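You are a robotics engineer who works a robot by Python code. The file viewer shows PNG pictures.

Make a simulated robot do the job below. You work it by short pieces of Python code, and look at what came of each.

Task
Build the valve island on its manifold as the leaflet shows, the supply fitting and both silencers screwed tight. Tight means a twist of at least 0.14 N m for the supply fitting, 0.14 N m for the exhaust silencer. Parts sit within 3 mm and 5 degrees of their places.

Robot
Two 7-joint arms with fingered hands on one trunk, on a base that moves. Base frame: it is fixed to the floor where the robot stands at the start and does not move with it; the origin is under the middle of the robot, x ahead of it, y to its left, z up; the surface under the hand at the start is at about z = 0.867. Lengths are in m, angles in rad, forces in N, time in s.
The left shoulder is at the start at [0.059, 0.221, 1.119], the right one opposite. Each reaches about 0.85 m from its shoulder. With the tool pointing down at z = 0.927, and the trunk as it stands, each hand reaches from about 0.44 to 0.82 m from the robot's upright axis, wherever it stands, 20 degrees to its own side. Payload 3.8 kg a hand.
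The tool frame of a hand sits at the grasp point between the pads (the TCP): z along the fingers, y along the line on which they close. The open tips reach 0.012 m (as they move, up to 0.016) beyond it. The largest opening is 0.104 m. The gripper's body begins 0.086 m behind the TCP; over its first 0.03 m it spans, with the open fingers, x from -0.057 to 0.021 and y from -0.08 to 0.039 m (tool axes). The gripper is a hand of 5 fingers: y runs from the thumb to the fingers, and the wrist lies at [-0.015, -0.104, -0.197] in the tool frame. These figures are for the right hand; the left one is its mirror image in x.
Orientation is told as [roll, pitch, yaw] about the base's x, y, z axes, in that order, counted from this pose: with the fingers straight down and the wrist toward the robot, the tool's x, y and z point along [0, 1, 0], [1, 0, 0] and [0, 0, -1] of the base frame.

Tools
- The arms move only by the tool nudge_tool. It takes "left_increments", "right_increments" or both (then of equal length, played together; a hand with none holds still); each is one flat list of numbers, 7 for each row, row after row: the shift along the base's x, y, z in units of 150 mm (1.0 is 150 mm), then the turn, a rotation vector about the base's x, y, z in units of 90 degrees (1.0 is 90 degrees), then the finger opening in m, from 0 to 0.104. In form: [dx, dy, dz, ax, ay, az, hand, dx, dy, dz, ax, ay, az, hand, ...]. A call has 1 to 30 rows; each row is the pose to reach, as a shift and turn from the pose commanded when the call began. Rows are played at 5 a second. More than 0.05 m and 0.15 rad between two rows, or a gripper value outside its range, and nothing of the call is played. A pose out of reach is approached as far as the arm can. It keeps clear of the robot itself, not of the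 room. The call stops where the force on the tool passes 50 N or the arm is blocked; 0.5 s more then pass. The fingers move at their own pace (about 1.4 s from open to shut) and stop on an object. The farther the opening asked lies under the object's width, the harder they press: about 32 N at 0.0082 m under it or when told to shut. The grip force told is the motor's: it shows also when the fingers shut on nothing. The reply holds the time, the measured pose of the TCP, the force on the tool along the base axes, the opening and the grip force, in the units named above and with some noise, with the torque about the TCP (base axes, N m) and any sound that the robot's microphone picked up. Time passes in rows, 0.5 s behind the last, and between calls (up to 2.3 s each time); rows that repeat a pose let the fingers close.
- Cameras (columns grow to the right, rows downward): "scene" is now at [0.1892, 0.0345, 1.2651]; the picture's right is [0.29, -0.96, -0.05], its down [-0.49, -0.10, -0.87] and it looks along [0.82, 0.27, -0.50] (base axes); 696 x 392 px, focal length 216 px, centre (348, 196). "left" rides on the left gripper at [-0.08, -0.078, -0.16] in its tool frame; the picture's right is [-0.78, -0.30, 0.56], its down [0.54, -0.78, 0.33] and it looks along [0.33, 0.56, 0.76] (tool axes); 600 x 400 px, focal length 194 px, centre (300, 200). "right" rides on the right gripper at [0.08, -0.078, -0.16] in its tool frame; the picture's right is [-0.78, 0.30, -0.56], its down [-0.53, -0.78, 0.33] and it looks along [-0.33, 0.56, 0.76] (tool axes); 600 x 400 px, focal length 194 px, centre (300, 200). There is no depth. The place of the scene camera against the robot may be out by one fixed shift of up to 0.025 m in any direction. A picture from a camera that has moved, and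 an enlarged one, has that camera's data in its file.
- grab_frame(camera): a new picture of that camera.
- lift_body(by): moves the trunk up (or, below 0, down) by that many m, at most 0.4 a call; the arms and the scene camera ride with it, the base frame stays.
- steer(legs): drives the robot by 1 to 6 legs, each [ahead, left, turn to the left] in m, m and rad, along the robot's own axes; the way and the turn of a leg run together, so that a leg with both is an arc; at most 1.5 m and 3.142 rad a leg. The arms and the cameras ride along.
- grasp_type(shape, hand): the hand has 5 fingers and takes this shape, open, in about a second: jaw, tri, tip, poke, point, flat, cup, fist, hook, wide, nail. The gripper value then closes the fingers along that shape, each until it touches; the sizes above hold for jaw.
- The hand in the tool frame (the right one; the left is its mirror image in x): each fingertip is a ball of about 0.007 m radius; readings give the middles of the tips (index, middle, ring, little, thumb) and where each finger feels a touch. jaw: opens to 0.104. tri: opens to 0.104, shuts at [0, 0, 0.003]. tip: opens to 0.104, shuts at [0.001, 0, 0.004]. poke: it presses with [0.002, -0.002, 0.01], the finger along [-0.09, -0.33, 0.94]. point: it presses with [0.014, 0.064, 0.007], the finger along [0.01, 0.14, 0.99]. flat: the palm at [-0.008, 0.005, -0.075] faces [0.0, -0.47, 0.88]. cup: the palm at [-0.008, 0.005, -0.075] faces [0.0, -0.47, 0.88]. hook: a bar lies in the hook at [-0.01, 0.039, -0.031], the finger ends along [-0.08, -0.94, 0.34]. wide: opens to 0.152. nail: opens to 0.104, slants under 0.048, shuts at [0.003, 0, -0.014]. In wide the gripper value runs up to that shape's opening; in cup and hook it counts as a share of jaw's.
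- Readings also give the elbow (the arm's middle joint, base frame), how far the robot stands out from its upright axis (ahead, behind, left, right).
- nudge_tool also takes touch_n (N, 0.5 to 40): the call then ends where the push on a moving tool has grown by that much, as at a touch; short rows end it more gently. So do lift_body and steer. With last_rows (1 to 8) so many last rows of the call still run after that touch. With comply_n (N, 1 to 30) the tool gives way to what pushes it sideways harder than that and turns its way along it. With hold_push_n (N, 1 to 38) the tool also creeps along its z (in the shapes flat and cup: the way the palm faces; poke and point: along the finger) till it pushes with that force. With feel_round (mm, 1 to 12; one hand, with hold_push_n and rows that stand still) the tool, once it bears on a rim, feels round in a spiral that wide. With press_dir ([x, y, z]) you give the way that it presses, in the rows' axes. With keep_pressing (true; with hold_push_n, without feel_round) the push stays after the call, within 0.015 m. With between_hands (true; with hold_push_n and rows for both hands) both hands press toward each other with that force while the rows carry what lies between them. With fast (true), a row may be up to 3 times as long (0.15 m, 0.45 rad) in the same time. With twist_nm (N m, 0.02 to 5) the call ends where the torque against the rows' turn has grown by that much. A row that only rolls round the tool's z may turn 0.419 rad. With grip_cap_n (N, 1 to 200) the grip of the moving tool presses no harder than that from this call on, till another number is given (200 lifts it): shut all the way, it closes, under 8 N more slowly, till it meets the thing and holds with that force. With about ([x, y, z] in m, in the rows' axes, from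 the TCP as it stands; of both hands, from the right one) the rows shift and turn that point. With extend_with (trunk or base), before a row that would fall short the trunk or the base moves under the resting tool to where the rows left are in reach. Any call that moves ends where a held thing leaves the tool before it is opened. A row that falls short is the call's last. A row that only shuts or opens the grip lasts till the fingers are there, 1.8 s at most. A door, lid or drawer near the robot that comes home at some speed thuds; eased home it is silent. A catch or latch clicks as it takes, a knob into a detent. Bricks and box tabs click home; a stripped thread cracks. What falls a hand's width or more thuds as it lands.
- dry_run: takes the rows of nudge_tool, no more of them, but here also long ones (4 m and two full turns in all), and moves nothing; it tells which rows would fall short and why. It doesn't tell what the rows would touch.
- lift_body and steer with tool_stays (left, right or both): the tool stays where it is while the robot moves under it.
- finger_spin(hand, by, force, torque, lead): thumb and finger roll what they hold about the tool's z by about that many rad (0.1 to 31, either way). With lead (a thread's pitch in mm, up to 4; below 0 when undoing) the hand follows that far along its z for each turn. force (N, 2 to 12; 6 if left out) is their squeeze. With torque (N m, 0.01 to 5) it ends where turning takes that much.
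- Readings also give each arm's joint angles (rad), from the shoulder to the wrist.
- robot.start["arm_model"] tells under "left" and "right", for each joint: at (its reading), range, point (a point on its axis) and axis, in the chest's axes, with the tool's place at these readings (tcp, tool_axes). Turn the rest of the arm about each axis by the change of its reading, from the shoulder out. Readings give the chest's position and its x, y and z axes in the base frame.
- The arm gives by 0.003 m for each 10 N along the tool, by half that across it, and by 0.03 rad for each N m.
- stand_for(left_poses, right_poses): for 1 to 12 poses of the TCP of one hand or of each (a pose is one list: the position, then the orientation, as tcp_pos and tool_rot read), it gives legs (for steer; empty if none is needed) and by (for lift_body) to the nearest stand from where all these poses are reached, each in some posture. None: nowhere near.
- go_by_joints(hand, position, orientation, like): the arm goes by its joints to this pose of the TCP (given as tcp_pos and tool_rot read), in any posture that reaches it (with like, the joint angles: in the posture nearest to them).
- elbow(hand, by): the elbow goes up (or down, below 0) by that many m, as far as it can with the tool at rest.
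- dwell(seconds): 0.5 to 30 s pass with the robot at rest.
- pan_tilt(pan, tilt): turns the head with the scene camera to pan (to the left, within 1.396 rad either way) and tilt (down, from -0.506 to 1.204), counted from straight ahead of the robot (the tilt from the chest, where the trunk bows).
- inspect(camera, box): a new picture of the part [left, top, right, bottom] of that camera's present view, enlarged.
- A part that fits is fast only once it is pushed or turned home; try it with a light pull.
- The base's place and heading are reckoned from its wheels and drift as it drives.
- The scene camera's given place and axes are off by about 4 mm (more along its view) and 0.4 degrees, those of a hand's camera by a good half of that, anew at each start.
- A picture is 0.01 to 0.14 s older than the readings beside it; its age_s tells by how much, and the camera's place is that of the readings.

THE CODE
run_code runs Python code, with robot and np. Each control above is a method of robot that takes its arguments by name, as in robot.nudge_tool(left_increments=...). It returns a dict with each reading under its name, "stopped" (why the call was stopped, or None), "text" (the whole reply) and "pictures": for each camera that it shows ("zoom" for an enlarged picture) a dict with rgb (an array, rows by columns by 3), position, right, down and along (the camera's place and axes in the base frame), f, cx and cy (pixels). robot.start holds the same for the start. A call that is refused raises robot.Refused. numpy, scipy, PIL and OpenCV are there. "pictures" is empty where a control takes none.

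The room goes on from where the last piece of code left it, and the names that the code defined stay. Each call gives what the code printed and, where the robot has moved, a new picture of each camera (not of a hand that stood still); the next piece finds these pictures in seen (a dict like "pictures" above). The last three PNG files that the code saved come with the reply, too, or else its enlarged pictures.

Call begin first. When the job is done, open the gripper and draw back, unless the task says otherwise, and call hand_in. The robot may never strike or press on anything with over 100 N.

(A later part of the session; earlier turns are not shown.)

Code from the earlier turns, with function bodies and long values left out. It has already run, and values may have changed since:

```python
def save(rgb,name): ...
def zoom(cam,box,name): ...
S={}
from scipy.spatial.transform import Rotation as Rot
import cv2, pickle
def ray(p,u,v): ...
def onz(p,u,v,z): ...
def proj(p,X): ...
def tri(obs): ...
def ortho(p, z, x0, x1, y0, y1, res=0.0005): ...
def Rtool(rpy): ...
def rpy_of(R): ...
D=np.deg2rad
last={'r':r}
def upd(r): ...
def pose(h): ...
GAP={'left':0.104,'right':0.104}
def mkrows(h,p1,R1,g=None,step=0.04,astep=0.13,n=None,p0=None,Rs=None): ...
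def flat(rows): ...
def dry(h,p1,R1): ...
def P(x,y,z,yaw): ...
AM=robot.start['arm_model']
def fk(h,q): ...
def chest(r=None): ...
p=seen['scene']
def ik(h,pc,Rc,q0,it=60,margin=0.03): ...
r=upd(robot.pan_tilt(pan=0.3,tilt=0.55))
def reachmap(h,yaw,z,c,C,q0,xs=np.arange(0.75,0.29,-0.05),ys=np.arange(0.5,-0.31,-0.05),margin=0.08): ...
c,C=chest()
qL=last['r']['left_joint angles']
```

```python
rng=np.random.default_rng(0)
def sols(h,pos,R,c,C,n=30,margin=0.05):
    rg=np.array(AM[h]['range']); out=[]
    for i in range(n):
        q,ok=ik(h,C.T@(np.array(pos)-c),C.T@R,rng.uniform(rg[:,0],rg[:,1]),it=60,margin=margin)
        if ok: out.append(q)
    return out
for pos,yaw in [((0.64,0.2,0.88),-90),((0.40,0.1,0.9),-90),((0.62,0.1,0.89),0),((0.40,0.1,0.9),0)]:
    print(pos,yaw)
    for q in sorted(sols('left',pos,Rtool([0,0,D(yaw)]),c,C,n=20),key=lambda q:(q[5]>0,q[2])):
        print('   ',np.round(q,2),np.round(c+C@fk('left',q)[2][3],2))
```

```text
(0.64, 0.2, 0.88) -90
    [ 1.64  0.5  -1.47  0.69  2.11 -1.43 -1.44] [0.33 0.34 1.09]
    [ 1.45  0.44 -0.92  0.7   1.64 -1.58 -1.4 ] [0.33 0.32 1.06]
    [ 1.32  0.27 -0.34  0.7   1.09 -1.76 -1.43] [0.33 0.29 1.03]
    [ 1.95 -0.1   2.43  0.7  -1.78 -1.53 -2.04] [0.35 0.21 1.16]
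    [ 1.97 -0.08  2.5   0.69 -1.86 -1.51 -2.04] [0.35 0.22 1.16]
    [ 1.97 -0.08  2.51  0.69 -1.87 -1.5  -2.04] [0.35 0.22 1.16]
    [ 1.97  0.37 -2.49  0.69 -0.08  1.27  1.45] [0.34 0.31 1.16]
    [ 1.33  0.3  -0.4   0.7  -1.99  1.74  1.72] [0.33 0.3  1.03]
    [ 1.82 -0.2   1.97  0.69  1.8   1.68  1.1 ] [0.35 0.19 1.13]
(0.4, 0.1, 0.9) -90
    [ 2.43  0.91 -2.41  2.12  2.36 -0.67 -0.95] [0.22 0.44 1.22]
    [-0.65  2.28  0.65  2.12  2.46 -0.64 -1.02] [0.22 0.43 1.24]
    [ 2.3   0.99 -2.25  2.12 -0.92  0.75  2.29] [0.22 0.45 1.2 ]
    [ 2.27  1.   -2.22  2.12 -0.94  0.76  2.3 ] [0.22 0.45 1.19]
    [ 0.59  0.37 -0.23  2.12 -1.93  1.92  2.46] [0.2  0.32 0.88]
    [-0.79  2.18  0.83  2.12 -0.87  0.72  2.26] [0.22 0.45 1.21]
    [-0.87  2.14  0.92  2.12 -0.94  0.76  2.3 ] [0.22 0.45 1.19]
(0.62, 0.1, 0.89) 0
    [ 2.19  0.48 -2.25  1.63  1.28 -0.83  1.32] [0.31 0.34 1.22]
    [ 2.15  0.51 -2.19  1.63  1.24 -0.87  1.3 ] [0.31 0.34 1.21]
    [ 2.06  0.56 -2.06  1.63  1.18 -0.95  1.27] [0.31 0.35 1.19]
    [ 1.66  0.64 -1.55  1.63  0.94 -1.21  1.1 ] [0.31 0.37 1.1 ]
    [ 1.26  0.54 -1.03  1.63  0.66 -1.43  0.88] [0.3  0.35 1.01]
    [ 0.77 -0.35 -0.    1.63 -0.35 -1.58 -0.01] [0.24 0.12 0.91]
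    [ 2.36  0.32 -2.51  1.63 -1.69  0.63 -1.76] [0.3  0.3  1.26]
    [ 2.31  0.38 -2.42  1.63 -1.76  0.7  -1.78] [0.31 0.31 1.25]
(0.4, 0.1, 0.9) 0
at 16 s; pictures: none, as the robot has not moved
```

```python
r=upd(robot.lift_body(by=-0.1)); print(r['text'])
```

```text
time_s: 20.1
left_tcp_pos: [0.3685, 0.343, 1.0201]
left_tool_rot: [0.002, -0.006, 0.002]
left_wrist_force: [-0.4, 0.1, 0.0]
left_wrist_torque: [0.0, -0.01, 0.04]
left_finger_gap: 0.0981
left_gripper_force: 0.1
left_shape: tip
left_fingertips: [[-0.0009, 0.0574, 0.0016], [0.009, -0.0034, -0.0468], [0.0248, -0.0072, -0.0551], [0.036, -0.008, -0.0625], [-0.0004, -0.0603, 0.0017]]
left_joint angles: [0.602, 1.299, 0.723, 2.328, 1.609, -1.988, 0.621]
left_elbow: [0.1368, 0.5089, 0.9517]
right_tcp_pos: [0.6161, -0.0023, 1.0501]
right_tool_rot: [0.001, -0.003, 0.0]
right_wrist_force: [-0.4, 0.6, 0.5]
right_wrist_torque: [-0.03, -0.03, 0.01]
right_finger_gap: 0.0975
right_gripper_force: 0.1
right_shape: nail
right_fingertips: [[0.0009, 0.0581, 0.002], [-0.0095, -0.0043, -0.0474], [-0.0247, -0.0068, -0.0549], [-0.0359, -0.0077, -0.0624], [0.0001, -0.0601, 0.002]]
right_joint angles: [2.243, 0.304, -1.311, 1.367, -1.888, 1.67, -2.133]
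right_elbow: [0.369, -0.2825, 1.1086]
trunk travel left (down, up): [-0.1, 0.356]
robot x, y, heading: [-0.0036, -0.0007, 0.002]
stands out: [0.683, 0.316, 0.581, 0.354]
chest position: [0.062, -0.0004, 1.0165]
chest axes: [[0.9476, 0.0, -0.3196], [0.0, 1.0, 0.0], [0.3196, 0.0, 0.9476]]
head pan, tilt: [0.3, 0.552]
at 20 s; pictures: scene, right, left
```

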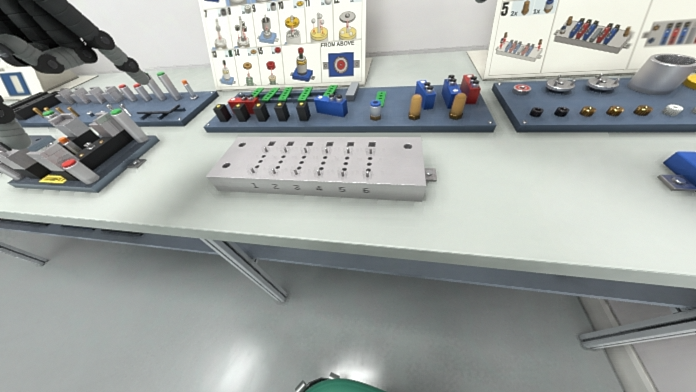

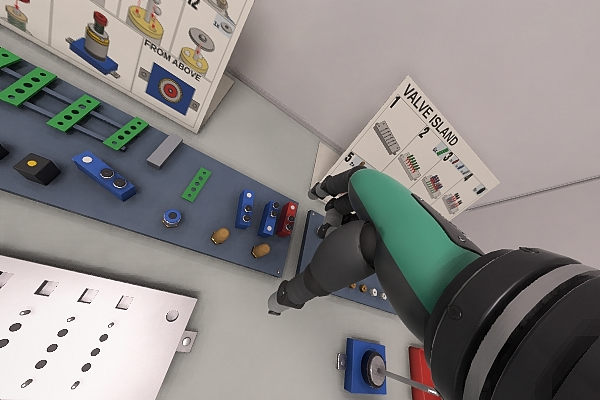

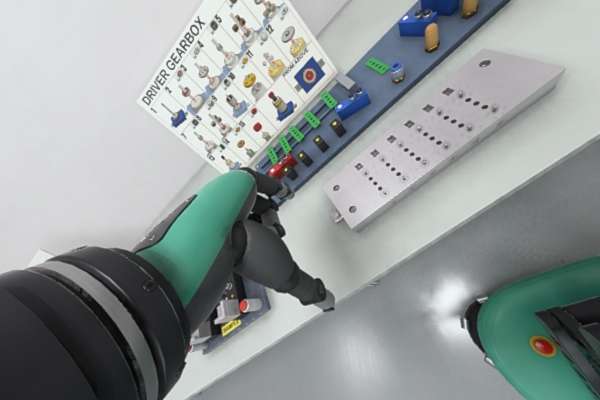

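```python
r=upd(robot.lift_body(by=0.1)); print(r['chest position'],r['chest axes'],r['left_tcp_pos'],r['right_tcp_pos'],r['left_joint angles'])
c0,C0=chest()
p=robot.start['pictures']['scene']
Sa=dict(S['a']); off=tri([(S['i'],316,84),(S['d'],356,224)])[0]-onz(Sa,577,85,0.89)
for uv in [(232,66),(305,75),(375,78),(464,88),(577,85)]: print(onz(Sa,*uv,0.89)+off)
def chest_at(bx,by,th):
    Rz=Rot.from_euler('z',th).as_matrix(); return np.array([bx,by,0])+Rz@c0,Rz@C0
for st in [(0.06,0.09,0.13),(0.08,0.09,0.0),(0.08,0.09,0.13),(0.08,0.05,0.0),(0.07,0.09,-0.13)]:
    cc,CC=chest_at(*st); print(st)
    for pos,yaw in [((0.704,0.236,0.877),-85),((0.68,0.40,0.877),-82),((0.693,0.12,0.87),-82),((0.468,0.093,0.89),-82),((0.446,0.258,0.89),-82),((0.446,0.258,0.99),-82)]:
        ss=sols('left',pos,Rtool([0,0,D(yaw)]),cc,CC,n=8)
        print('   ',pos,len(ss),np.round(ss[0][3],2) if ss else None)
```

```text
[0.0199, 0.0009, 1.1254] [[0.985, 0.0, -0.1727], [0.0, 1.0, -0.0002], [0.1727, 0.0002, 0.985]] [0.3721, 0.3424, 1.1167] [0.6178, -0.0058, 1.1452] [0.581, 1.286, 0.456, 2.271, 1.487, -1.908, 0.586]
[0.6805 0.4234 0.8761]
[0.6814 0.3799 0.8761]
[0.687  0.3419 0.8761]
[0.6887 0.2922 0.8761]
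[0.704  0.236  0.8761]
(0.06, 0.09, 0.13)
    (0.704, 0.236, 0.877) 5 0.31
    (0.68, 0.4, 0.877) 7 0.35
    (0.693, 0.12, 0.87) 1 0.56
    (0.468, 0.093, 0.89) 3 1.95
    (0.446, 0.258, 0.89) 2 2.1
    (0.446, 0.258, 0.99) 5 2.08
(0.08, 0.09, 0.0)
    (0.704, 0.236, 0.877) 2 1.0
    (0.68, 0.4, 0.877) 5 0.97
    (0.693, 0.12, 0.87) 1 1.07
    (0.468, 0.093, 0.89) 4 2.15
    (0.446, 0.258, 0.89) 6 2.28
    (0.446, 0.258, 0.99) 4 2.26
(0.08, 0.09, 0.13)
    (0.704, 0.236, 0.877) 1 0.71
    (0.68, 0.4, 0.877) 4 0.71
    (0.693, 0.12, 0.87) 1 0.81
    (0.468, 0.093, 0.89) 1 2.03
    (0.446, 0.258, 0.89) 5 2.18
    (0.446, 0.258, 0.99) 3 2.16
(0.08, 0.05, 0.0)
    (0.704, 0.236, 0.877) 4 0.97
    (0.68, 0.4, 0.877) 4 0.83
    (0.693, 0.12, 0.87) 3 1.11
    (0.468, 0.093, 0.89) 6 2.19
    (0.446, 0.258, 0.89) 4 2.25
    (0.446, 0.258, 0.99) 5 2.23
(0.07, 0.09, -0.13)
    (0.704, 0.236, 0.877) 4 1.13
    (0.68, 0.4, 0.877) 4 1.08
    (0.693, 0.12, 0.87) 3 1.21
    (0.468, 0.093, 0.89) 3 2.22
    (0.446, 0.258, 0.89) 4 2.34
    (0.446, 0.258, 0.99) 5 2.32
at 24 s; pictures: scene, right, left
```

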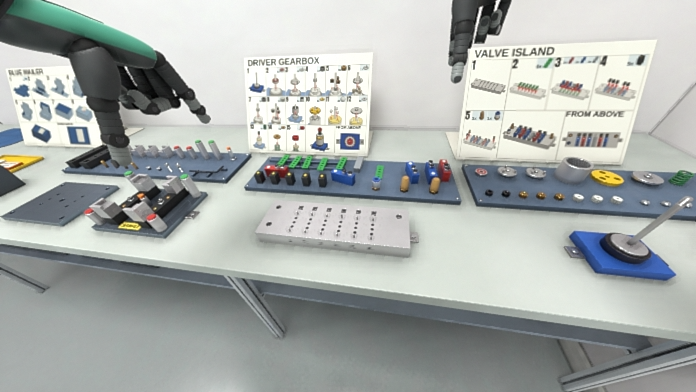

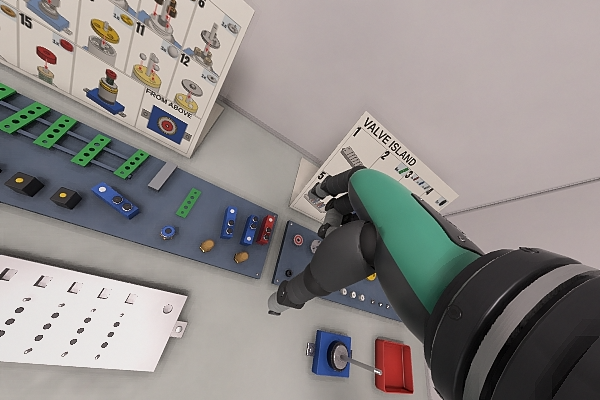

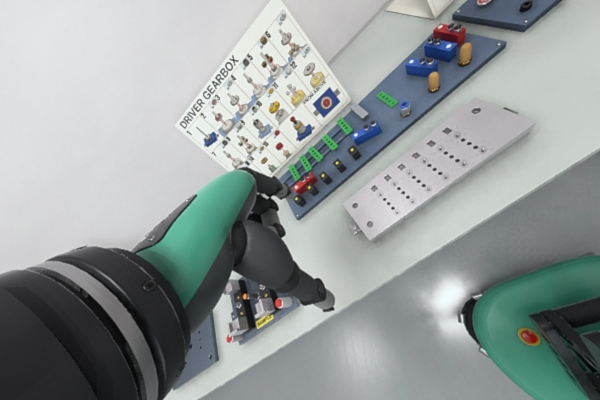

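```python
def brief(h,r=None):
    r=r or last['r']
    s='%s t=%.0f pos %s rot(deg) %s F %s gap %.4f grip %.1f q %s'%(h,r['time_s'],np.array(r[h+'_tcp_pos']),np.round(np.rad2deg(r[h+'_tool_rot']),1),r.get(h+'_mean force',r[h+'_wrist_force']),r[h+'_finger_gap'],r[h+'_gripper_force'],np.round(r[h+'_joint angles'],2))
    if r.get('stopped'): s+=' STOPPED: '+str(r['stopped'])
    known=('time_s','left_','right_','trunk travel','robot x','stands out','chest ','head pan')
    ex=[l for l in r['text'].split('\n') if l and not l.startswith(known)]
    ex+=['%s: %s'%(k,v) for k,v in r.items() if k.startswith(h) and not any(k.endswith(e) for e in ['tcp_pos','tool_rot','wrist_force','wrist_torque','finger_gap','gripper_force','shape','fingertips','joint angles','elbow','mean force'])]
    if ex: s+=' | '+' | '.join(ex)
    print(s)
def mv(h,pos=None,yaw=None,R=None,g=None,step=0.035,astep=0.12,n=None,hold=0,say=True,check=True,**kw):
    pc,Rc=pose(h)
    if pos is None: pos=pc
    if R is None: R=Rc if yaw is None else Rtool([0,0,D(yaw)])
    if g is not None: GAP[h]=g
    rows=mkrows(h,pos,R,step=step,astep=astep,n=n)
    rows+= [rows[-1]]*hold
    assert len(rows)<=30,len(rows)
    if check and (np.linalg.norm(np.array(pos)-pc)>0.03 or Rot.from_matrix(R@Rc.T).magnitude()>0.15):
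        t=robot.dry_run(**{h+'_increments':flat(rows)})['text']
        if 'every row is in reach' not in t: raise RuntimeError(t)
    r=upd(robot.nudge_tool(**{h+'_increments':flat(rows)},**kw))
    if say or r['stopped']: brief(h)
    return r
mv('right',(0.50,-0.22,1.15),yaw=10)
r=upd(robot.steer(legs=[[0.08,0.07,0]])); print(r['text'])
```

```text
right t=28 pos [ 0.5011 -0.2204  1.1541] rot(deg) [ 0.2 -0.3  9.8] F [0.4, 0.7, -0.6] gap 0.0975 grip 0.1 q [ 2.07  1.08 -1.26  1.89 -1.62  1.58 -2.49] | right joints allow a turn about the tool's z of: [2.094, -0.349] | right joints allow a turn about the tool's z of: [2.094, -0.349]
time_s: 30.1
left_tcp_pos: [0.4538, 0.4129, 1.118]
left_tool_rot: [0.0, 0.001, 0.004]
left_wrist_force: [0.3, -0.2, 0.1]
left_wrist_torque: [0.01, 0.0, -0.02]
left_finger_gap: 0.0981
left_gripper_force: 0.0
left_shape: tip
left_fingertips: [[-0.0009, 0.0574, 0.0016], [0.009, -0.0034, -0.0468], [0.0248, -0.0072, -0.0551], [0.036, -0.008, -0.0625], [-0.0004, -0.0603, 0.0017]]
left_joint angles: [0.581, 1.285, 0.457, 2.271, 1.485, -1.908, 0.588]
left_elbow: [0.1905, 0.5741, 1.0653]
right_tcp_pos: [0.5844, -0.1487, 1.1538]
right_tool_rot: [0.004, -0.003, 0.176]
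right_wrist_force: [1.0, 0.3, -0.7]
right_wrist_torque: [-0.03, 0.0, 0.0]
right_finger_gap: 0.0975
right_gripper_force: 0.1
right_shape: nail
right_fingertips: [[0.0009, 0.0581, 0.002], [-0.0095, -0.0043, -0.0474], [-0.0247, -0.0068, -0.0549], [-0.0359, -0.0077, -0.0624], [0.0001, -0.0601, 0.002]]
right_joint angles: [2.073, 1.077, -1.257, 1.888, -1.623, 1.576, -2.489]
right_elbow: [0.2949, -0.3948, 1.1836]
trunk travel left (down, up): [-0.2, 0.256]
robot x, y, heading: [0.0829, 0.0693, 0.004]
stands out: [0.568, 0.379, 0.58, 0.537]
chest position: [0.1026, 0.0696, 1.1264]
chest axes: [[0.9849, 0.0042, -0.173], [-0.0043, 1.0, -0.0007], [0.173, 0.0014, 0.9849]]
head pan, tilt: [0.3, 0.552]
at 30 s; pictures: scene, right, left
```

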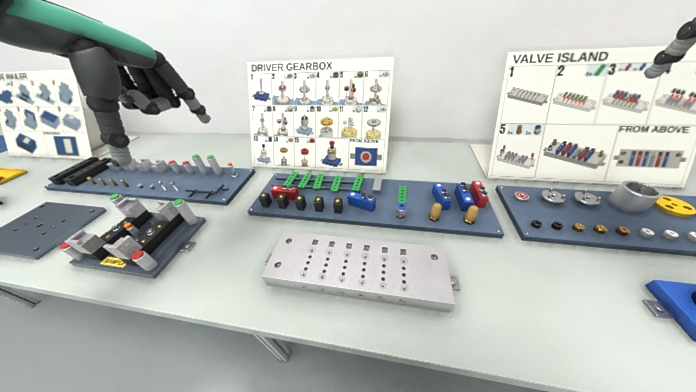

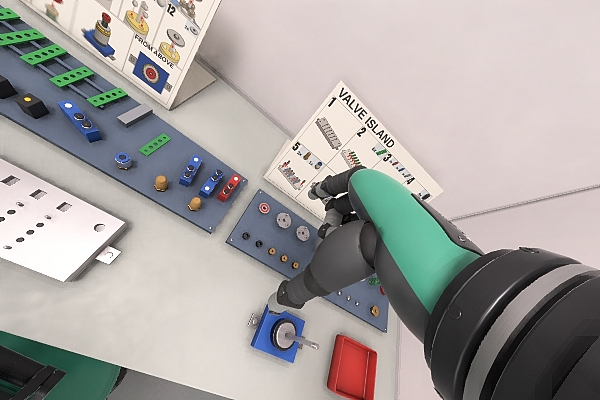

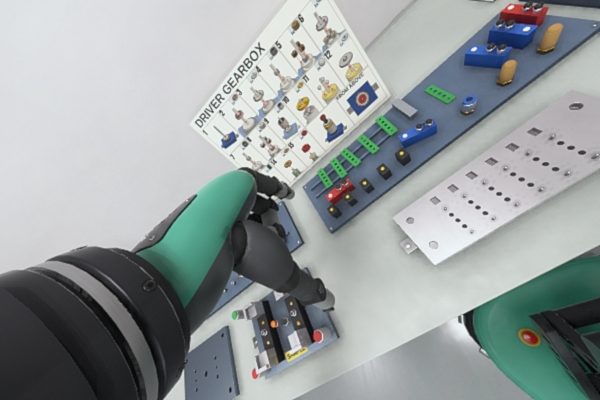

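```python
r=upd(robot.grasp_type(shape='nail',hand='left'))
mv('left',(0.48,0.26,1.08),yaw=-45,g=0.03)
mv('left',(0.48,0.22,1.0),yaw=-82,g=0.03)
print(last['r']['left_fingertips'],last['r']['left_elbow'])
```

```text
left t=35 pos [0.4839 0.2601 1.0775] rot(deg) [  0.    0.1 -44.9] F [-0.7, 0.1, -0.6] gap 0.0297 grip 0.1 q [ 0.15  1.97  0.44  2.23  2.15 -0.99 -0.02] | left joints allow a turn about the tool's z of: [2.443, -2.443] | left joints allow a turn about the tool's z of: [2.443, -2.443]
left t=37 pos [0.477  0.2206 1.0017] rot(deg) [  0.2  -0.1 -82. ] F [1.0, 0.4, 0.2] gap 0.0297 grip 0.0 q [-0.34  2.04  0.65  2.15  2.41 -0.93 -0.8 ] | left joints allow a turn about the tool's z of: [2.269, -2.967] | left joints allow a turn about the tool's z of: [2.269, -2.967]
[[-0.0022, 0.0217, -0.0139], [0.009, -0.0034, -0.0468], [0.0248, -0.0072, -0.0551], [0.0371, -0.008, -0.0616], [-0.0015, -0.0221, -0.0151]] [0.234, 0.542, 1.231]
at 37 s; pictures: scene, left
```

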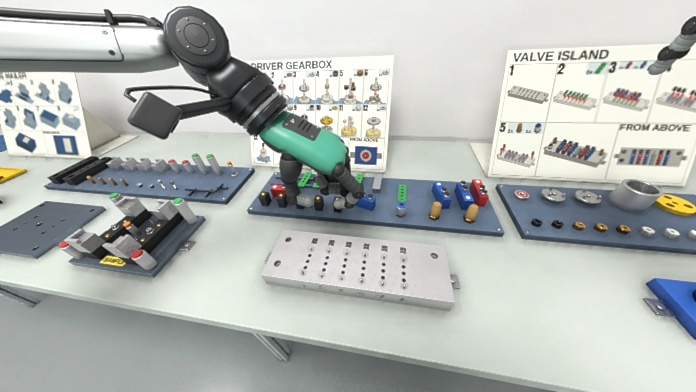

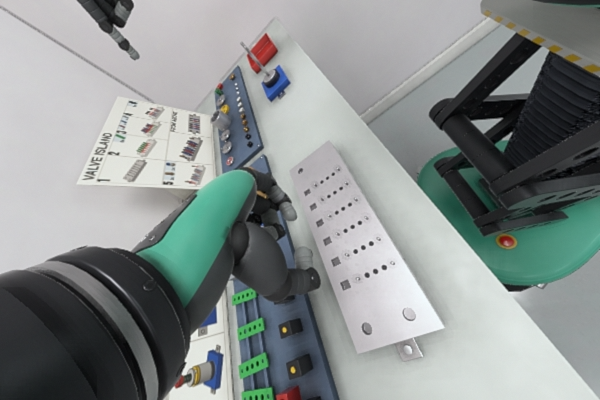

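```python
r=upd(robot.dwell(seconds=1.0)); brief('left')
p=zoom('left',[240,180,390,300],'a.png')
p=zoom('scene',[260,140,376,225],'b.png')
p=zoom('left',[290,160,450,350],'c.png')
```

```text
left t=40 pos [0.4773 0.2204 1.0016] rot(deg) [  0.1  -0.1 -81.9] F [0.38, 0.05, 0.04] gap 0.0297 grip 0.1 q [-0.34  2.04  0.65  2.15  2.41 -0.92 -0.8 ]
at 41 s; pictures: scene, a.png, b.png, c.png
```

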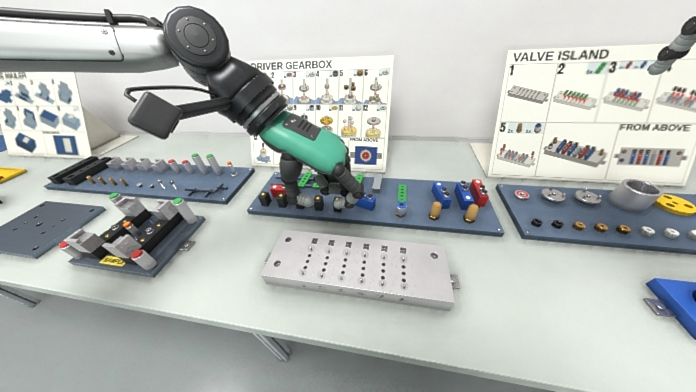

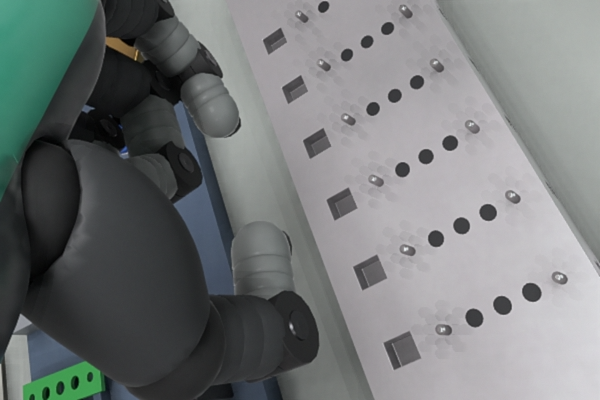

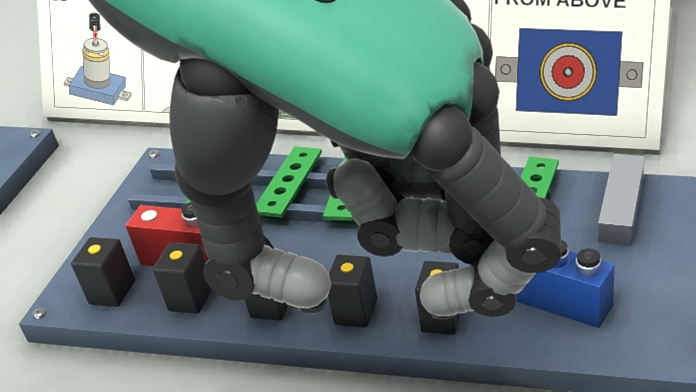

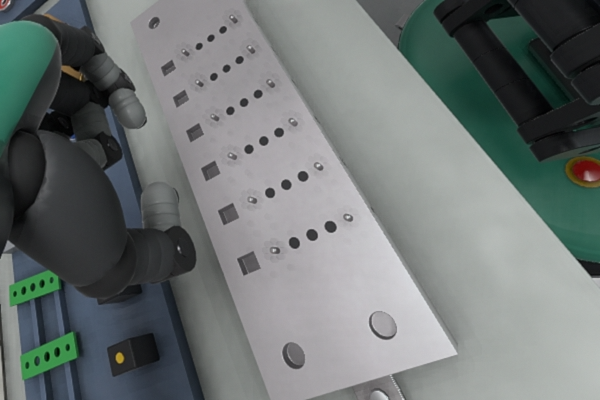

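```python
from scipy import ndimage as ndi
from scipy.optimize import least_squares
CAL={'left':np.zeros(6),'right':np.zeros(6),'scene':np.zeros(6)}
def corr(p,cal):
    Rc=np.array([p['right'],p['down'],p['along']],float).T
    U,_,Vt=np.linalg.svd(Rc); Rc=U@Vt
    pos=np.array(p['position'])+Rc@cal[:3]; Rc=Rc@Rot.from_rotvec(cal[3:6]).as_matrix()
    q=dict(p); q.update(position=pos,right=Rc[:,0],down=Rc[:,1],along=Rc[:,2]); return q
# manifold frame: origin at the middle of the six middle ports, u away from the robot, v to the left
MAN=dict(x=0.4575,y=0.175,z=0.892,th=D(7.6),pitch=0.034,dp=0.012)
def M2W(u,v,w=0,M=None):
    M=M or MAN; c_,s_=np.cos(M['th']),np.sin(M['th']); u,v,w=np.broadcast_arrays(u,v,w)
    return np.stack([M['x']+c_*u-s_*v,M['y']+s_*u+c_*v,M['z']+w],-1)
def W2M(X,M=None):
    M=M or MAN; c_,s_=np.cos(M['th']),np.sin(M['th']); X=np.asarray(X); dx=X[...,0]-M['x']; dy=X[...,1]-M['y']
    return np.stack([c_*dx+s_*dy,-s_*dx+c_*dy,X[...,2]-M['z']],-1)
def dots(M=None):
    M=M or MAN
    return np.array([M2W(j*M['dp'],(3.5-k)*M['pitch'],0,M) for k in range(1,7) for j in (-1,0,1)])
def full(cam): return robot.grab_frame(camera=cam)['pictures'][cam]
SZ={'left':(600,400),'right':(600,400),'scene':(696,392)}
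def look(cam,pts,pad=8,minw=None):
    p=corr(full(cam),CAL[cam]); uv=proj(p,np.array(pts)).reshape(-1,2); W,H=SZ[cam]
    lo=uv.min(0)-pad; hi=uv.max(0)+pad; c_=(lo+hi)/2; w=max(hi[0]-lo[0],(hi[1]-lo[1])*W/H,minw or W/6); w=min(w,W); h_=w*H/W
    x0=np.clip(c_[0]-w/2,0,W-w); y0=np.clip(c_[1]-h_/2,0,H-h_)
    box=[int(x0),int(y0),int(min(W,np.ceil(x0+w))),int(min(H,np.ceil(y0+h_)))]
    z=robot.inspect(camera=cam,box=box)['pictures']['zoom']; z['cam']=cam; return z
def orthoM(p,w,u0,u1,v0,v1,res=0.0002,raw=False):
    q=p if raw else corr(p,CAL[p['cam']])
    us=u1-res*np.arange(int(round((u1-u0)/res))+1); vs=v1-res*np.arange(int(round((v1-v0)/res))+1)
    U,V=np.meshgrid(us,vs,indexing='ij'); uv=proj(q,M2W(U,V,w)).astype(np.float32)
    return cv2.remap(np.asarray(p['rgb']),uv[...,0]-PO,uv[...,1]-PO,cv2.INTER_CUBIC),us,vs
PO=0.5
def finddots(p,tol=0.0055,dia=0.0065):
    res=0.0002; img,us,vs=orthoM(p,0,-0.03,0.03,-0.105,0.105,res)
    g=img.astype(float).mean(2); valid=g>0
    bg=ndi.grey_closing(g,size=(61,61)); m=(g<0.58*bg)&valid&(bg>90)
    lab,n=ndi.label(m); out=[]; q=corr(p,CAL[p['cam']]); DM=W2M(dots())
    for i,sl in enumerate(ndi.find_objects(lab)):
        mm=lab==i+1; a=mm.sum()*res*res; d=2*np.sqrt(a/np.pi)
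        hh=(sl[0].stop-sl[0].start)*res; ww=(sl[1].stop-sl[1].start)*res
        if not(0.8*dia<d<1.25*dia) or abs(hh/d-1)>0.13 or abs(ww/d-1)>0.13: continue
        ci,cj=ndi.center_of_mass(mm); u=us[0]-ci*res; v=vs[0]-cj*res
        k=np.argmin(np.hypot(DM[:,0]-u,DM[:,1]-v))
        if np.hypot(DM[k,0]-u,DM[k,1]-v)<tol: out.append((k,proj(q,M2W(u,v,0)),u-DM[k,0],v-DM[k,1],d))
    return out,img
p=look('left',dots(),pad=15); o,img=finddots(p); save(img,'a.png'); save(p['rgb'],'b.png')
for e in o: print(e)
print({k:v for k,v in p.items() if k!='rgb'},p['rgb'].shape)
```

```text
(np.int64(5), array([306.818, 278.357]), np.float64(0.00014127557160047502), np.float64(-0.000766787003610124), np.float64(0.0065055731851234155))
(np.int64(8), array([277.2019, 217.4028]), np.float64(0.0002258221680876745), np.float64(0.0005605359317904859), np.float64(0.006466311672746895))
(np.int64(11), array([251.1502, 163.7605]), np.float64(0.00030465686274511704), np.float64(0.0018919117647058711), np.float64(0.006446591249657118))
(np.int64(14), array([228.204 , 116.1779]), np.float64(0.0002996291718170632), np.float64(0.003274907292954231), np.float64(0.006418880873456826))
(np.int64(17), array([207.5991,  73.6886]), np.float64(0.0003572864321607933), np.float64(0.004620100502512534), np.float64(0.006367098798068676))
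(np.int64(2), array([340.6107, 348.1661]), np.float64(0.00010695443645084533), np.float64(-0.002140287769784213), np.float64(0.006517305517801435))
(np.int64(10), array([270.2915, 152.1616]), np.float64(0.000428083028083046), np.float64(0.0018493284493284537), np.float64(0.00645843072932767))
(np.int64(13), array([245.8854, 104.6266]), np.float64(0.0004576732673267341), np.float64(0.003200742574257426), np.float64(0.006414912476865173))
(np.int64(16), array([224.0807,  62.2479]), np.float64(0.0005113607990012356), np.float64(0.00454307116104867), np.float64(0.006387064663310888))
(np.int64(1), array([365.4534, 337.073 ]), np.float64(0.0002544589774078551), np.float64(-0.002172413793103442), np.float64(0.006544599169153973))
(np.int64(4), array([329.3919, 266.9445]), np.float64(0.0003003601440576143), np.float64(-0.0008112845138055352), np.float64(0.006513397088353789))
(np.int64(7), array([297.9586, 205.8077]), np.float64(0.00034437726723093127), np.float64(0.0005112454655380808), np.float64(0.006489897082376514))
(np.int64(15), array([240.9842,  50.5539]), np.float64(0.000660074165636567), np.float64(0.004489493201483313), np.float64(0.006418880873456826))
(np.int64(0), array([391.2109, 325.6196]), np.float64(0.0003744075829383957), np.float64(-0.002187914691943099), np.float64(0.006556261665786311))
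(np.int64(3), array([352.6981, 255.1836]), np.float64(0.00044892086330934264), np.float64(-0.0008472422062350132), np.float64(0.006517305517801435))
(np.int64(6), array([319.2355, 193.9279]), np.float64(0.0005106280193236477), np.float64(0.00046473429951689876), np.float64(0.006493819655767212))
(np.int64(9), array([289.9956, 140.2322]), np.float64(0.0005307317073170881), np.float64(0.001811707317073162), np.float64(0.006462372402400943))
(np.int64(12), array([264.0887,  92.7768]), np.float64(0.0005818404907975416), np.float64(0.003149202453987726), np.float64(0.006442639921520239))
{'position': array([0.3859, 0.2864, 1.1601]), 'right': array([-0.8089,  0.1838, -0.5584]), 'down': array([ 0.4208,  0.8443, -0.3317]), 'along': array([ 0.4106, -0.5033, -0.7603]), 'f': 570.9, 'cx': 142.6, 'cy': 126.5, 'age_s': 0.055, 'cam': 'left'} (400, 600, 3)
at 43 s; pictures: a.png, b.png
```

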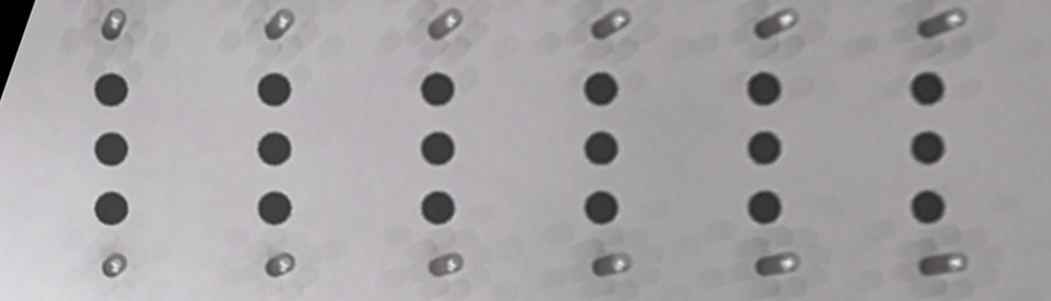

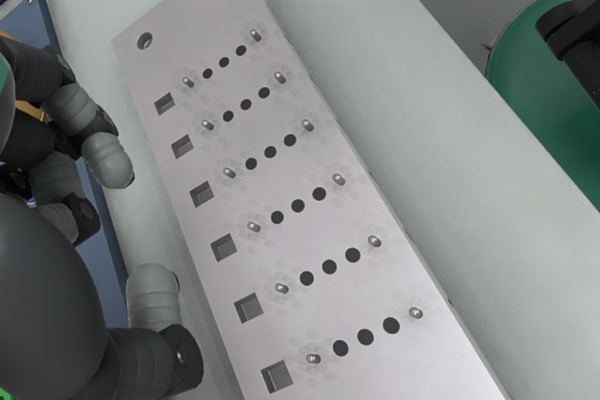

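```python
MAN['pitch']=0.0327
OBS={'left':[],'right':[]}
def obs(h,name=None):
    upd(robot.dwell(seconds=0.8))
    p=look(h,dots(),pad=12); o,img=finddots(p); OBS[h].append((p,o)); print('   dots',len(o),np.round(np.mean([e[2:4] for e in o],0)*1000,2) if o else None)
    if name: save(p['rgb'],name)
    return p
obs('left')
for pos,rpy in [((0.50,0.16,0.96),(0,0,-82)),((0.51,0.14,1.0),(0,0,-110)),((0.51,0.18,1.0),(15,0,-82)),((0.50,0.20,1.0),(-15,0,-82)),((0.52,0.20,1.0),(0,-15,-82)),((0.50,0.2,1.0),(0,15,-82)),((0.53,0.22,0.98),(0,0,-50)),((0.55,0.30,1.0),(0,0,-15)),((0.56,0.31,1.04),(0,0,10))]:
    try:
        mv('left',pos,R=Rtool(D(np.array(rpy,float)))); obs('left','a.png')
    except RuntimeError as e: print(e)
```

```text
dots 18 [0.4  1.21]
left t=47 pos [0.4981 0.1589 0.9613] rot(deg) [  0.    0.2 -82. ] F [-0.3, -0.5, 0.0] gap 0.0297 grip 0.0 q [-0.54  2.28  0.74  2.1   2.44 -0.7  -0.78] | left joints allow a turn about the tool's z of: [1.396, -0.524] | left joints allow a turn about the tool's z of: [1.396, -0.524]
   dots 18 [ 1.22 -0.51]
left t=50 pos [0.5109 0.1415 0.9995] rot(deg) [  -0.2   -0.1 -110.1] F [0.5, -0.6, 0.4] gap 0.0297 grip 0.1 q [-0.81  2.38  1.09  1.8   2.56 -1.13 -1.2 ] | left joints allow a turn about the tool's z of: [0.698, -1.222] | left joints allow a turn about the tool's z of: [0.698, -1.222]
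   dots 18 [ 0.92 -1.04]
left t=52 pos [0.5109 0.1804 0.9987] rot(deg) [ 15.2  -0.3 -82.2] F [0.0, 0.2, -0.3] gap 0.0297 grip 0.0 q [-0.46  2.1   0.81  2.23  2.09 -0.71 -0.61] | left joints allow a turn about the tool's z of: [1.745, -0.349] | left joints allow a turn about the tool's z of: [1.745, -0.349]
   dots 18 [ 2.74 -0.91]
left t=55 pos [0.5    0.1999 1.002 ] rot(deg) [-15.4   0.3 -82.3] F [-0.6, -0.1, -0.3] gap 0.0297 grip 0.0 q [-0.69  2.19  0.92  1.87  2.58 -1.11 -0.79] | left joints allow a turn about the tool's z of: [1.396, -2.443] | left joints allow a turn about the tool's z of: [1.396, -2.443]
   dots 18 [2.   1.05]
left t=58 pos [0.5196 0.1997 1.0004] rot(deg) [  0.  -15.4 -81.8] F [-0.5, 1.0, -1.0] gap 0.0297 grip 0.0 q [-0.72  1.95  0.94  2.03  2.52 -0.84 -1.  ] | left joints allow a turn about the tool's z of: [2.618, -3.316] | left joints allow a turn about the tool's z of: [2.618, -3.316]
   dots 18 [1.46 0.02]
left t=60 pos [0.5003 0.2001 0.9987] rot(deg) [  0.   15.1 -82. ] F [-0.2, 0.9, -0.3] gap 0.0297 grip 0.0 q [-0.52  2.31  0.86  2.02  2.29 -1.04 -0.6 ] | left joints allow a turn about the tool's z of: [1.222, -1.92] | left joints allow a turn about the tool's z of: [1.222, -1.92]
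   dots 18 [1.49 0.43]
left t=63 pos [0.5272 0.2199 0.9823] rot(deg) [ -0.1   0.1 -49.8] F [-0.3, 0.0, -0.1] gap 0.0297 grip 0.2 q [-0.34  2.1   0.6   2.19  1.99 -0.68 -0.03] | left joints allow a turn about the tool's z of: [2.269, -2.269] | left joints allow a turn about the tool's z of: [2.269, -2.269]
   dots 18 [0.72 1.72]
left t=66 pos [0.551  0.3013 1.0022] rot(deg) [  0.2  -0.2 -15.1] F [-0.4, 0.3, -0.5] gap 0.0297 grip 0.0 q [-0.02  2.1   0.32  2.23  1.63 -0.78  0.68] | left joints allow a turn about the tool's z of: [3.142, -2.443] | left joints allow a turn about the tool's z of: [3.142, -2.443]
   dots 18 [1.93 1.66]
left t=69 pos [0.5606 0.3088 1.0376] rot(deg) [-0.3  0.  10.4] F [0.8, 0.0, -0.4] gap 0.0297 grip 0.0 q [ 0.01  2.31  0.37  2.2   1.62 -0.92  1.21] | left joints allow a turn about the tool's z of: [3.142, -1.745] | left joints allow a turn about the tool's z of: [3.142, -1.745]
   dots 15 [0.77 1.98]
at 70 s; pictures: scene, left, a.png
```

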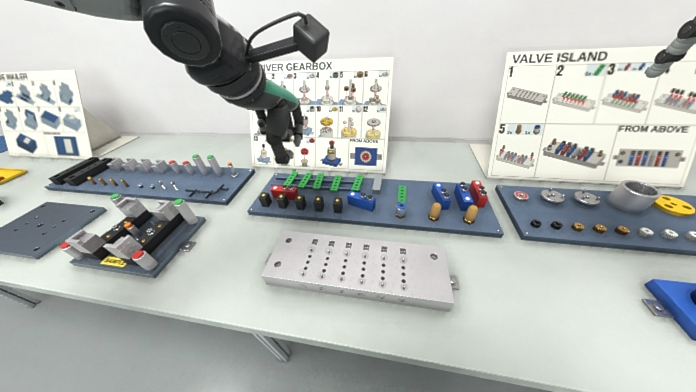

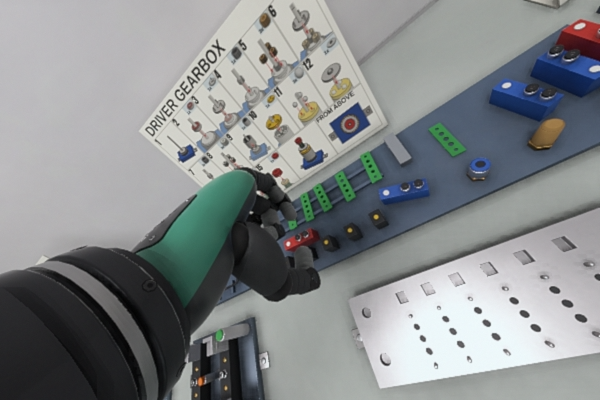

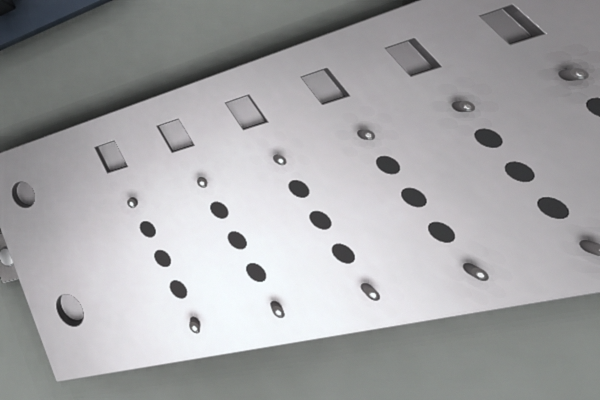

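```python
def fitcal(h,obsl,freeM=('x','y','z','th','pitch','dp'),fitc=True):
    def un(x):
        M=dict(MAN); 
        for i,k in enumerate(freeM): M[k]=x[6+i]
        return (x[:6] if fitc else CAL[h]),M
    def res(x):
        cal,M=un(x); Dd=dots(M); out=[]
        for p,o in obsl:
            q=corr(p,cal)
            for e in o: out+=list((onz(q,*e[1],M['z'])-Dd[e[0]])[:2]*1000)
        return np.r_[out,x[:3]*20,x[3:6]*10]
    s=least_squares(res,np.r_[CAL[h],[MAN[k] for k in freeM]],x_scale=0.001)
    cal,M=un(s.x); rr=s.fun[:-6].reshape(-1,2); i=0
    for p,o in obsl:
        if len(o): print('  view',len(o),np.round(rr[i:i+len(o)].mean(0),2),np.round(rr[i:i+len(o)].std(0),2))
        i+=len(o)
    print('cal mm',cal[:3]*1000,'deg',np.rad2deg(cal[3:])); print(M,np.rad2deg(M['th']))
    return cal,M
cal,M=fitcal('left',OBS['left'])
```

```text
view 18 [-0.81 -0.01] [0.02 0.1 ]
  view 18 [ 0.12 -0.31] [0.02 0.06]
  view 18 [-0.37  0.33] [0.08 0.07]
  view 18 [ 1.02 -0.27] [0.1  0.05]
  view 18 [0.89 0.23] [0.05 0.07]
  view 18 [-0.05 -0.05] [0.02 0.17]
  view 18 [-0.18 -0.22] [0.06 0.1 ]
  view 18 [-0.92  0.51] [0.12 0.05]
  view 18 [ 0.36 -0.36] [0.04 0.04]
  view 15 [-0.06  0.17] [0.04 0.18]
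cal mm [ 2.139  -1.3579 -4.8832] deg [ 0.3172 -0.2599  0.4666]
{'x': np.float64(0.45662022974267175), 'y': np.float64(0.17442794103259465), 'z': np.float64(0.890716038009452), 'th': np.float64(0.1268122481413902), 'pitch': np.float64(0.033388890575618335), 'dp': np.float64(0.012126272726925267)} 7.2658066090673765
at 70 s; pictures: none, as the robot has not moved
```

```python
CAL['left']=cal; MAN.update(M)
def zc(cam,box,name=None):
    z=robot.inspect(camera=cam,box=[int(b) for b in box])['pictures']['zoom']; z['cam']=cam
    if name: save(z['rgb'],name)
    return z
def C_(p): return corr(p,CAL[p['cam']])
V1=zc('left',[270,135,420,260],'a.png')
V1f=full('left'); V1f['cam']='left'
V1b=zc('left',[420,10,600,190],'b.png')
mv('left',(0.60,0.33,1.0),yaw=-82)
upd(robot.dwell(seconds=0.8))
V2f=full('left'); V2f['cam']='left'
```

```text
left t=76 pos [0.5998 0.3281 0.9997] rot(deg) [  0.1   0.  -82.3] F [-0.5, 0.3, 0.0] gap 0.0297 grip 0.2 q [-0.69  2.13  0.84  1.54  2.52 -1.2  -1.2 ] | left joints allow a turn about the tool's z of: [1.396, -3.316] | left joints allow a turn about the tool's z of: [1.396, -3.316]
at 76 s; pictures: scene, left, a.png, b.png
```

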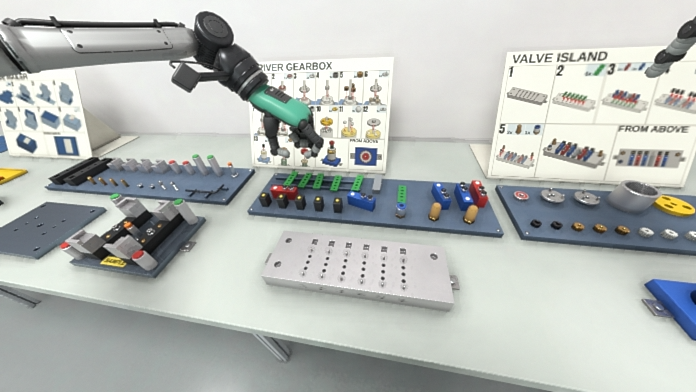

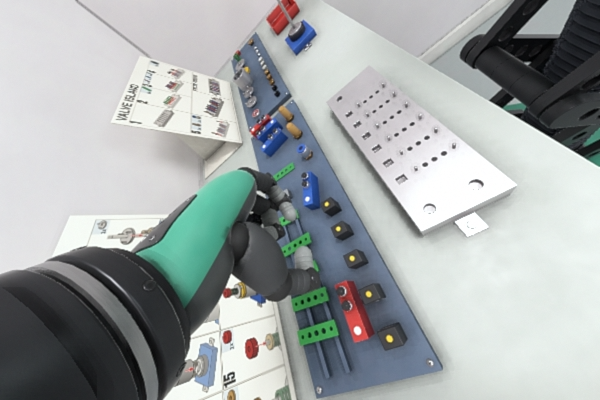

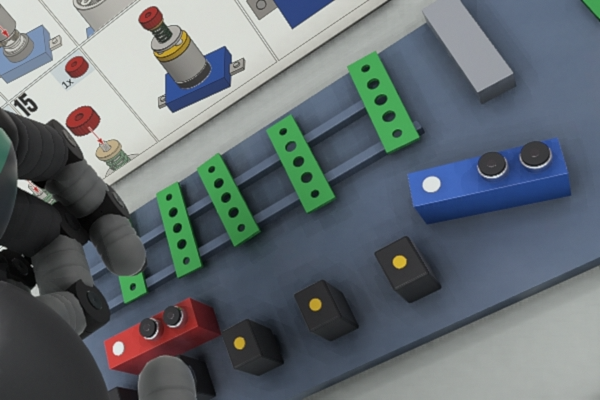

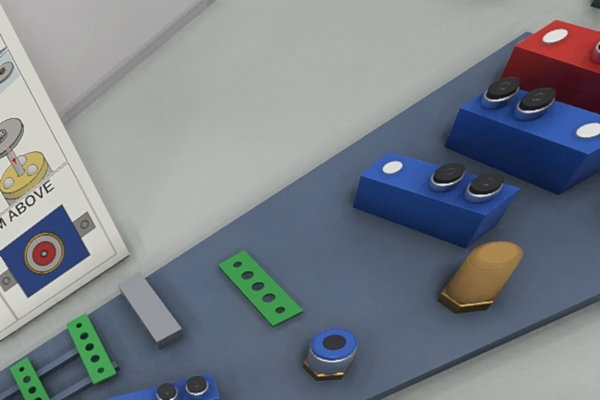

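```python
V2=zc('left',[270,265,450,385],'a.png')
V2b=zc('left',[230,95,380,245],'b.png')
CAL['scene']=np.zeros(6)
ps=look('scene',dots(),pad=15)
o,img=finddots(ps,tol=0.03); save(img,'c.png'); print([(e[0],np.round(e[2]*1000,1),np.round(e[3]*1000,1)) for e in o])
```

```text
[(np.int64(17), np.float64(1.0), np.float64(-7.3)), (np.int64(14), np.float64(0.8), np.float64(-5.8)), (np.int64(11), np.float64(0.6), np.float64(-4.4)), (np.int64(8), np.float64(0.4), np.float64(-3.0)), (np.int64(5), np.float64(0.2), np.float64(-1.7)), (np.int64(2), np.float64(-0.0), np.float64(-0.5)), (np.int64(16), np.float64(0.4), np.float64(-7.3)), (np.int64(13), np.float64(0.2), np.float64(-5.8)), (np.int64(10), np.float64(0.1), np.float64(-4.4)), (np.int64(7), np.float64(-0.1), np.float64(-3.0)), (np.int64(4), np.float64(-0.3), np.float64(-1.7)), (np.int64(1), np.float64(-0.5), np.float64(-0.5)), (np.int64(15), np.float64(-0.1), np.float64(-7.3)), (np.int64(12), np.float64(-0.3), np.float64(-5.8)), (np.int64(9), np.float64(-0.5), np.float64(-4.4)), (np.int64(3), np.float64(-0.8), np.float64(-1.7)), (np.int64(6), np.float64(-0.7), np.float64(-3.0)), (np.int64(0), np.float64(-1.0), np.float64(-0.5))]
at 79 s; pictures: a.png, b.png, c.png
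```

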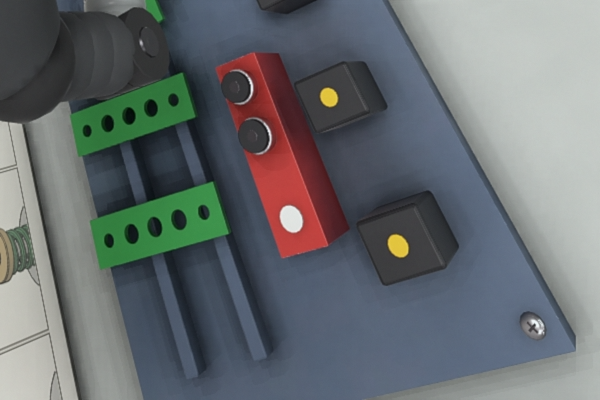

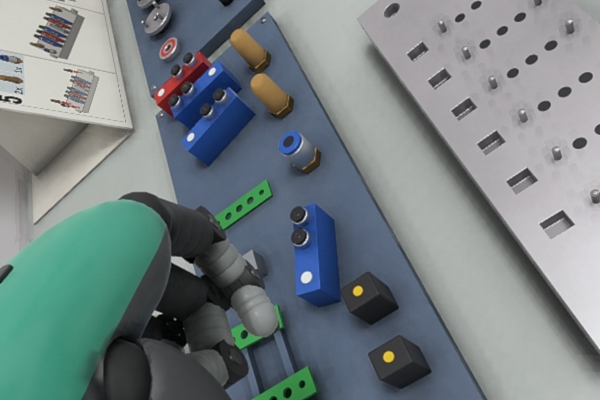

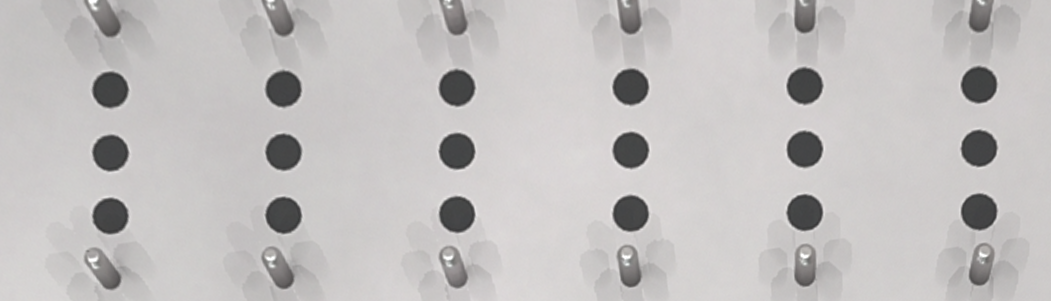

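```python
MAN0=dict(MAN)
MAN.update(pitch=0.033,dp=0.012)
cal2,M2=fitcal('left',OBS['left'],freeM=('x','y','z','th'))
def pnp(p,o,cal0,st=0.003,sr=0.01,M=None,extra=[]):
    # per-picture pose: returns corrected picture
    Dd=dots(M); q0=corr(p,cal0)
    P3=np.array([Dd[e[0]] for e in o]+[e[0] for e in extra]); uv=np.array([e[1] for e in o]+[e[1] for e in extra])
    def res(x): return np.r_[((proj(corr(q0,x),P3)-uv)/0.15).ravel(),x[:3]/st,x[3:]/sr]
    s=least_squares(res,np.zeros(6),x_scale=0.001); q=corr(q0,s.x)
    return q,s.x,np.sqrt(np.mean((proj(q,P3)-uv)**2))
for p,o in OBS['left']:
    q,x,e=pnp(p,o,cal2,M=M2,st=0.01,sr=0.03); q0=corr(p,cal2)
    Rc=np.array([q0['right'],q0['down'],q0['along']]).T
    print(np.round((q['position']-q0['position'])*1000,2),np.round(np.rad2deg(Rc@x[3:]),2),round(e,3))
```

```text
view 18 [-1.11  0.27] [0.03 0.04]
  view 18 [-0.02 -0.55] [0.01 0.05]
  view 18 [0.01 0.03] [0.05 0.13]
  view 18 [ 1.03 -0.35] [0.12 0.1 ]
  view 18 [0.8  0.28] [0.06 0.2 ]
  view 18 [0.02 0.11] [0.03 0.24]
  view 18 [-0.25 -0.16] [0.09 0.25]
  view 18 [-1.02  0.46] [0.11 0.08]
  view 18 [ 0.43 -0.19] [0.03 0.15]
  view 15 [0.13 0.12] [0.05 0.04]
cal mm [ 2.4574 -0.9037 -3.4826] deg [ 0.2809 -0.2082  0.4953]
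{'x': np.float64(0.45660784660500536), 'y': np.float64(0.17521722028815268), 'z': np.float64(0.8916802565786103), 'th': np.float64(0.1262991630456999), 'pitch': 0.033, 'dp': 0.012} 7.236408998553257
[ 1.48 -0.91  0.65] [0.15 0.09 0.01] 0.021
[ 1.07 -0.08  0.45] [0.15 0.27 0.03] 0.022
[ 0.25 -1.61  0.25] [0.31 0.06 0.04] 0.033
[-0.47 -0.48  0.2 ] [ 0.19  0.1  -0.05] 0.024
[ 0.75 -1.88  0.03] [ 0.28  0.29 -0.04] 0.022
[ 0.49 -1.2  -0.11] [0.17 0.11 0.03] 0.023
[ 0.17 -1.12 -0.95] [ 0.22 -0.06 -0.02] 0.022
[ 1.93 -0.67 -0.03] [0.02 0.22 0.12] 0.03
[ 0.9   0.4  -0.81] [-0.08  0.28  0.02] 0.03
[ 0.6   1.14 -0.45] [-0.24  0.14 -0.03] 0.026
at 79 s; pictures: none, as the robot has not moved
```

```python
CAL['left']=cal2; MAN.update(M2)
ps=look('scene',dots(),pad=15); o,img=finddots(ps,tol=0.015)
q,x,e=pnp(ps,o,np.zeros(6),st=0.02,sr=0.01); print(len(o),x[:3]*1000,np.rad2deg(x[3:]),e); CAL['scene']=x
def register(cam,say=True,tol=0.0055):
    p=look(cam,dots(),pad=12); o,img=finddots(p,tol=tol)
    if len(o)<5:
        print('   register',cam,'only',len(o)); return np.zeros(6)
    q,x,e=pnp(p,o,CAL[cam],st=0.002,sr=0.005)
    if say: print('   reg',cam,len(o),np.round(x[:3]*1000,2),np.round(np.rad2deg(x[3:]),2),round(e,3))
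    return x
def fin(p,x=None):
    q=corr(p,CAL[p['cam']]); return q if x is None else corr(q,x)
xl=register('left')
T1=fin(zc('scene',[245,160,361,225],'a.png')); T2=fin(zc('scene',[335,165,451,230],'b.png')); T3=fin(zc('scene',[395,170,511,235],'c.png'))
V2q=fin(V2,xl); V2bq=fin(V2b,xl); V1q=fin(V1); V1bq=fin(V1b)
```

```text
18 [-1.0868  5.5249 20.0092] [ 0.0128 -0.2984  0.4159] 0.024074142793279327
   reg left 18 [0.35 0.1  1.05] [-0.03  0.17  0.03] 0.023
at 82 s; pictures: a.png, b.png, c.png
```

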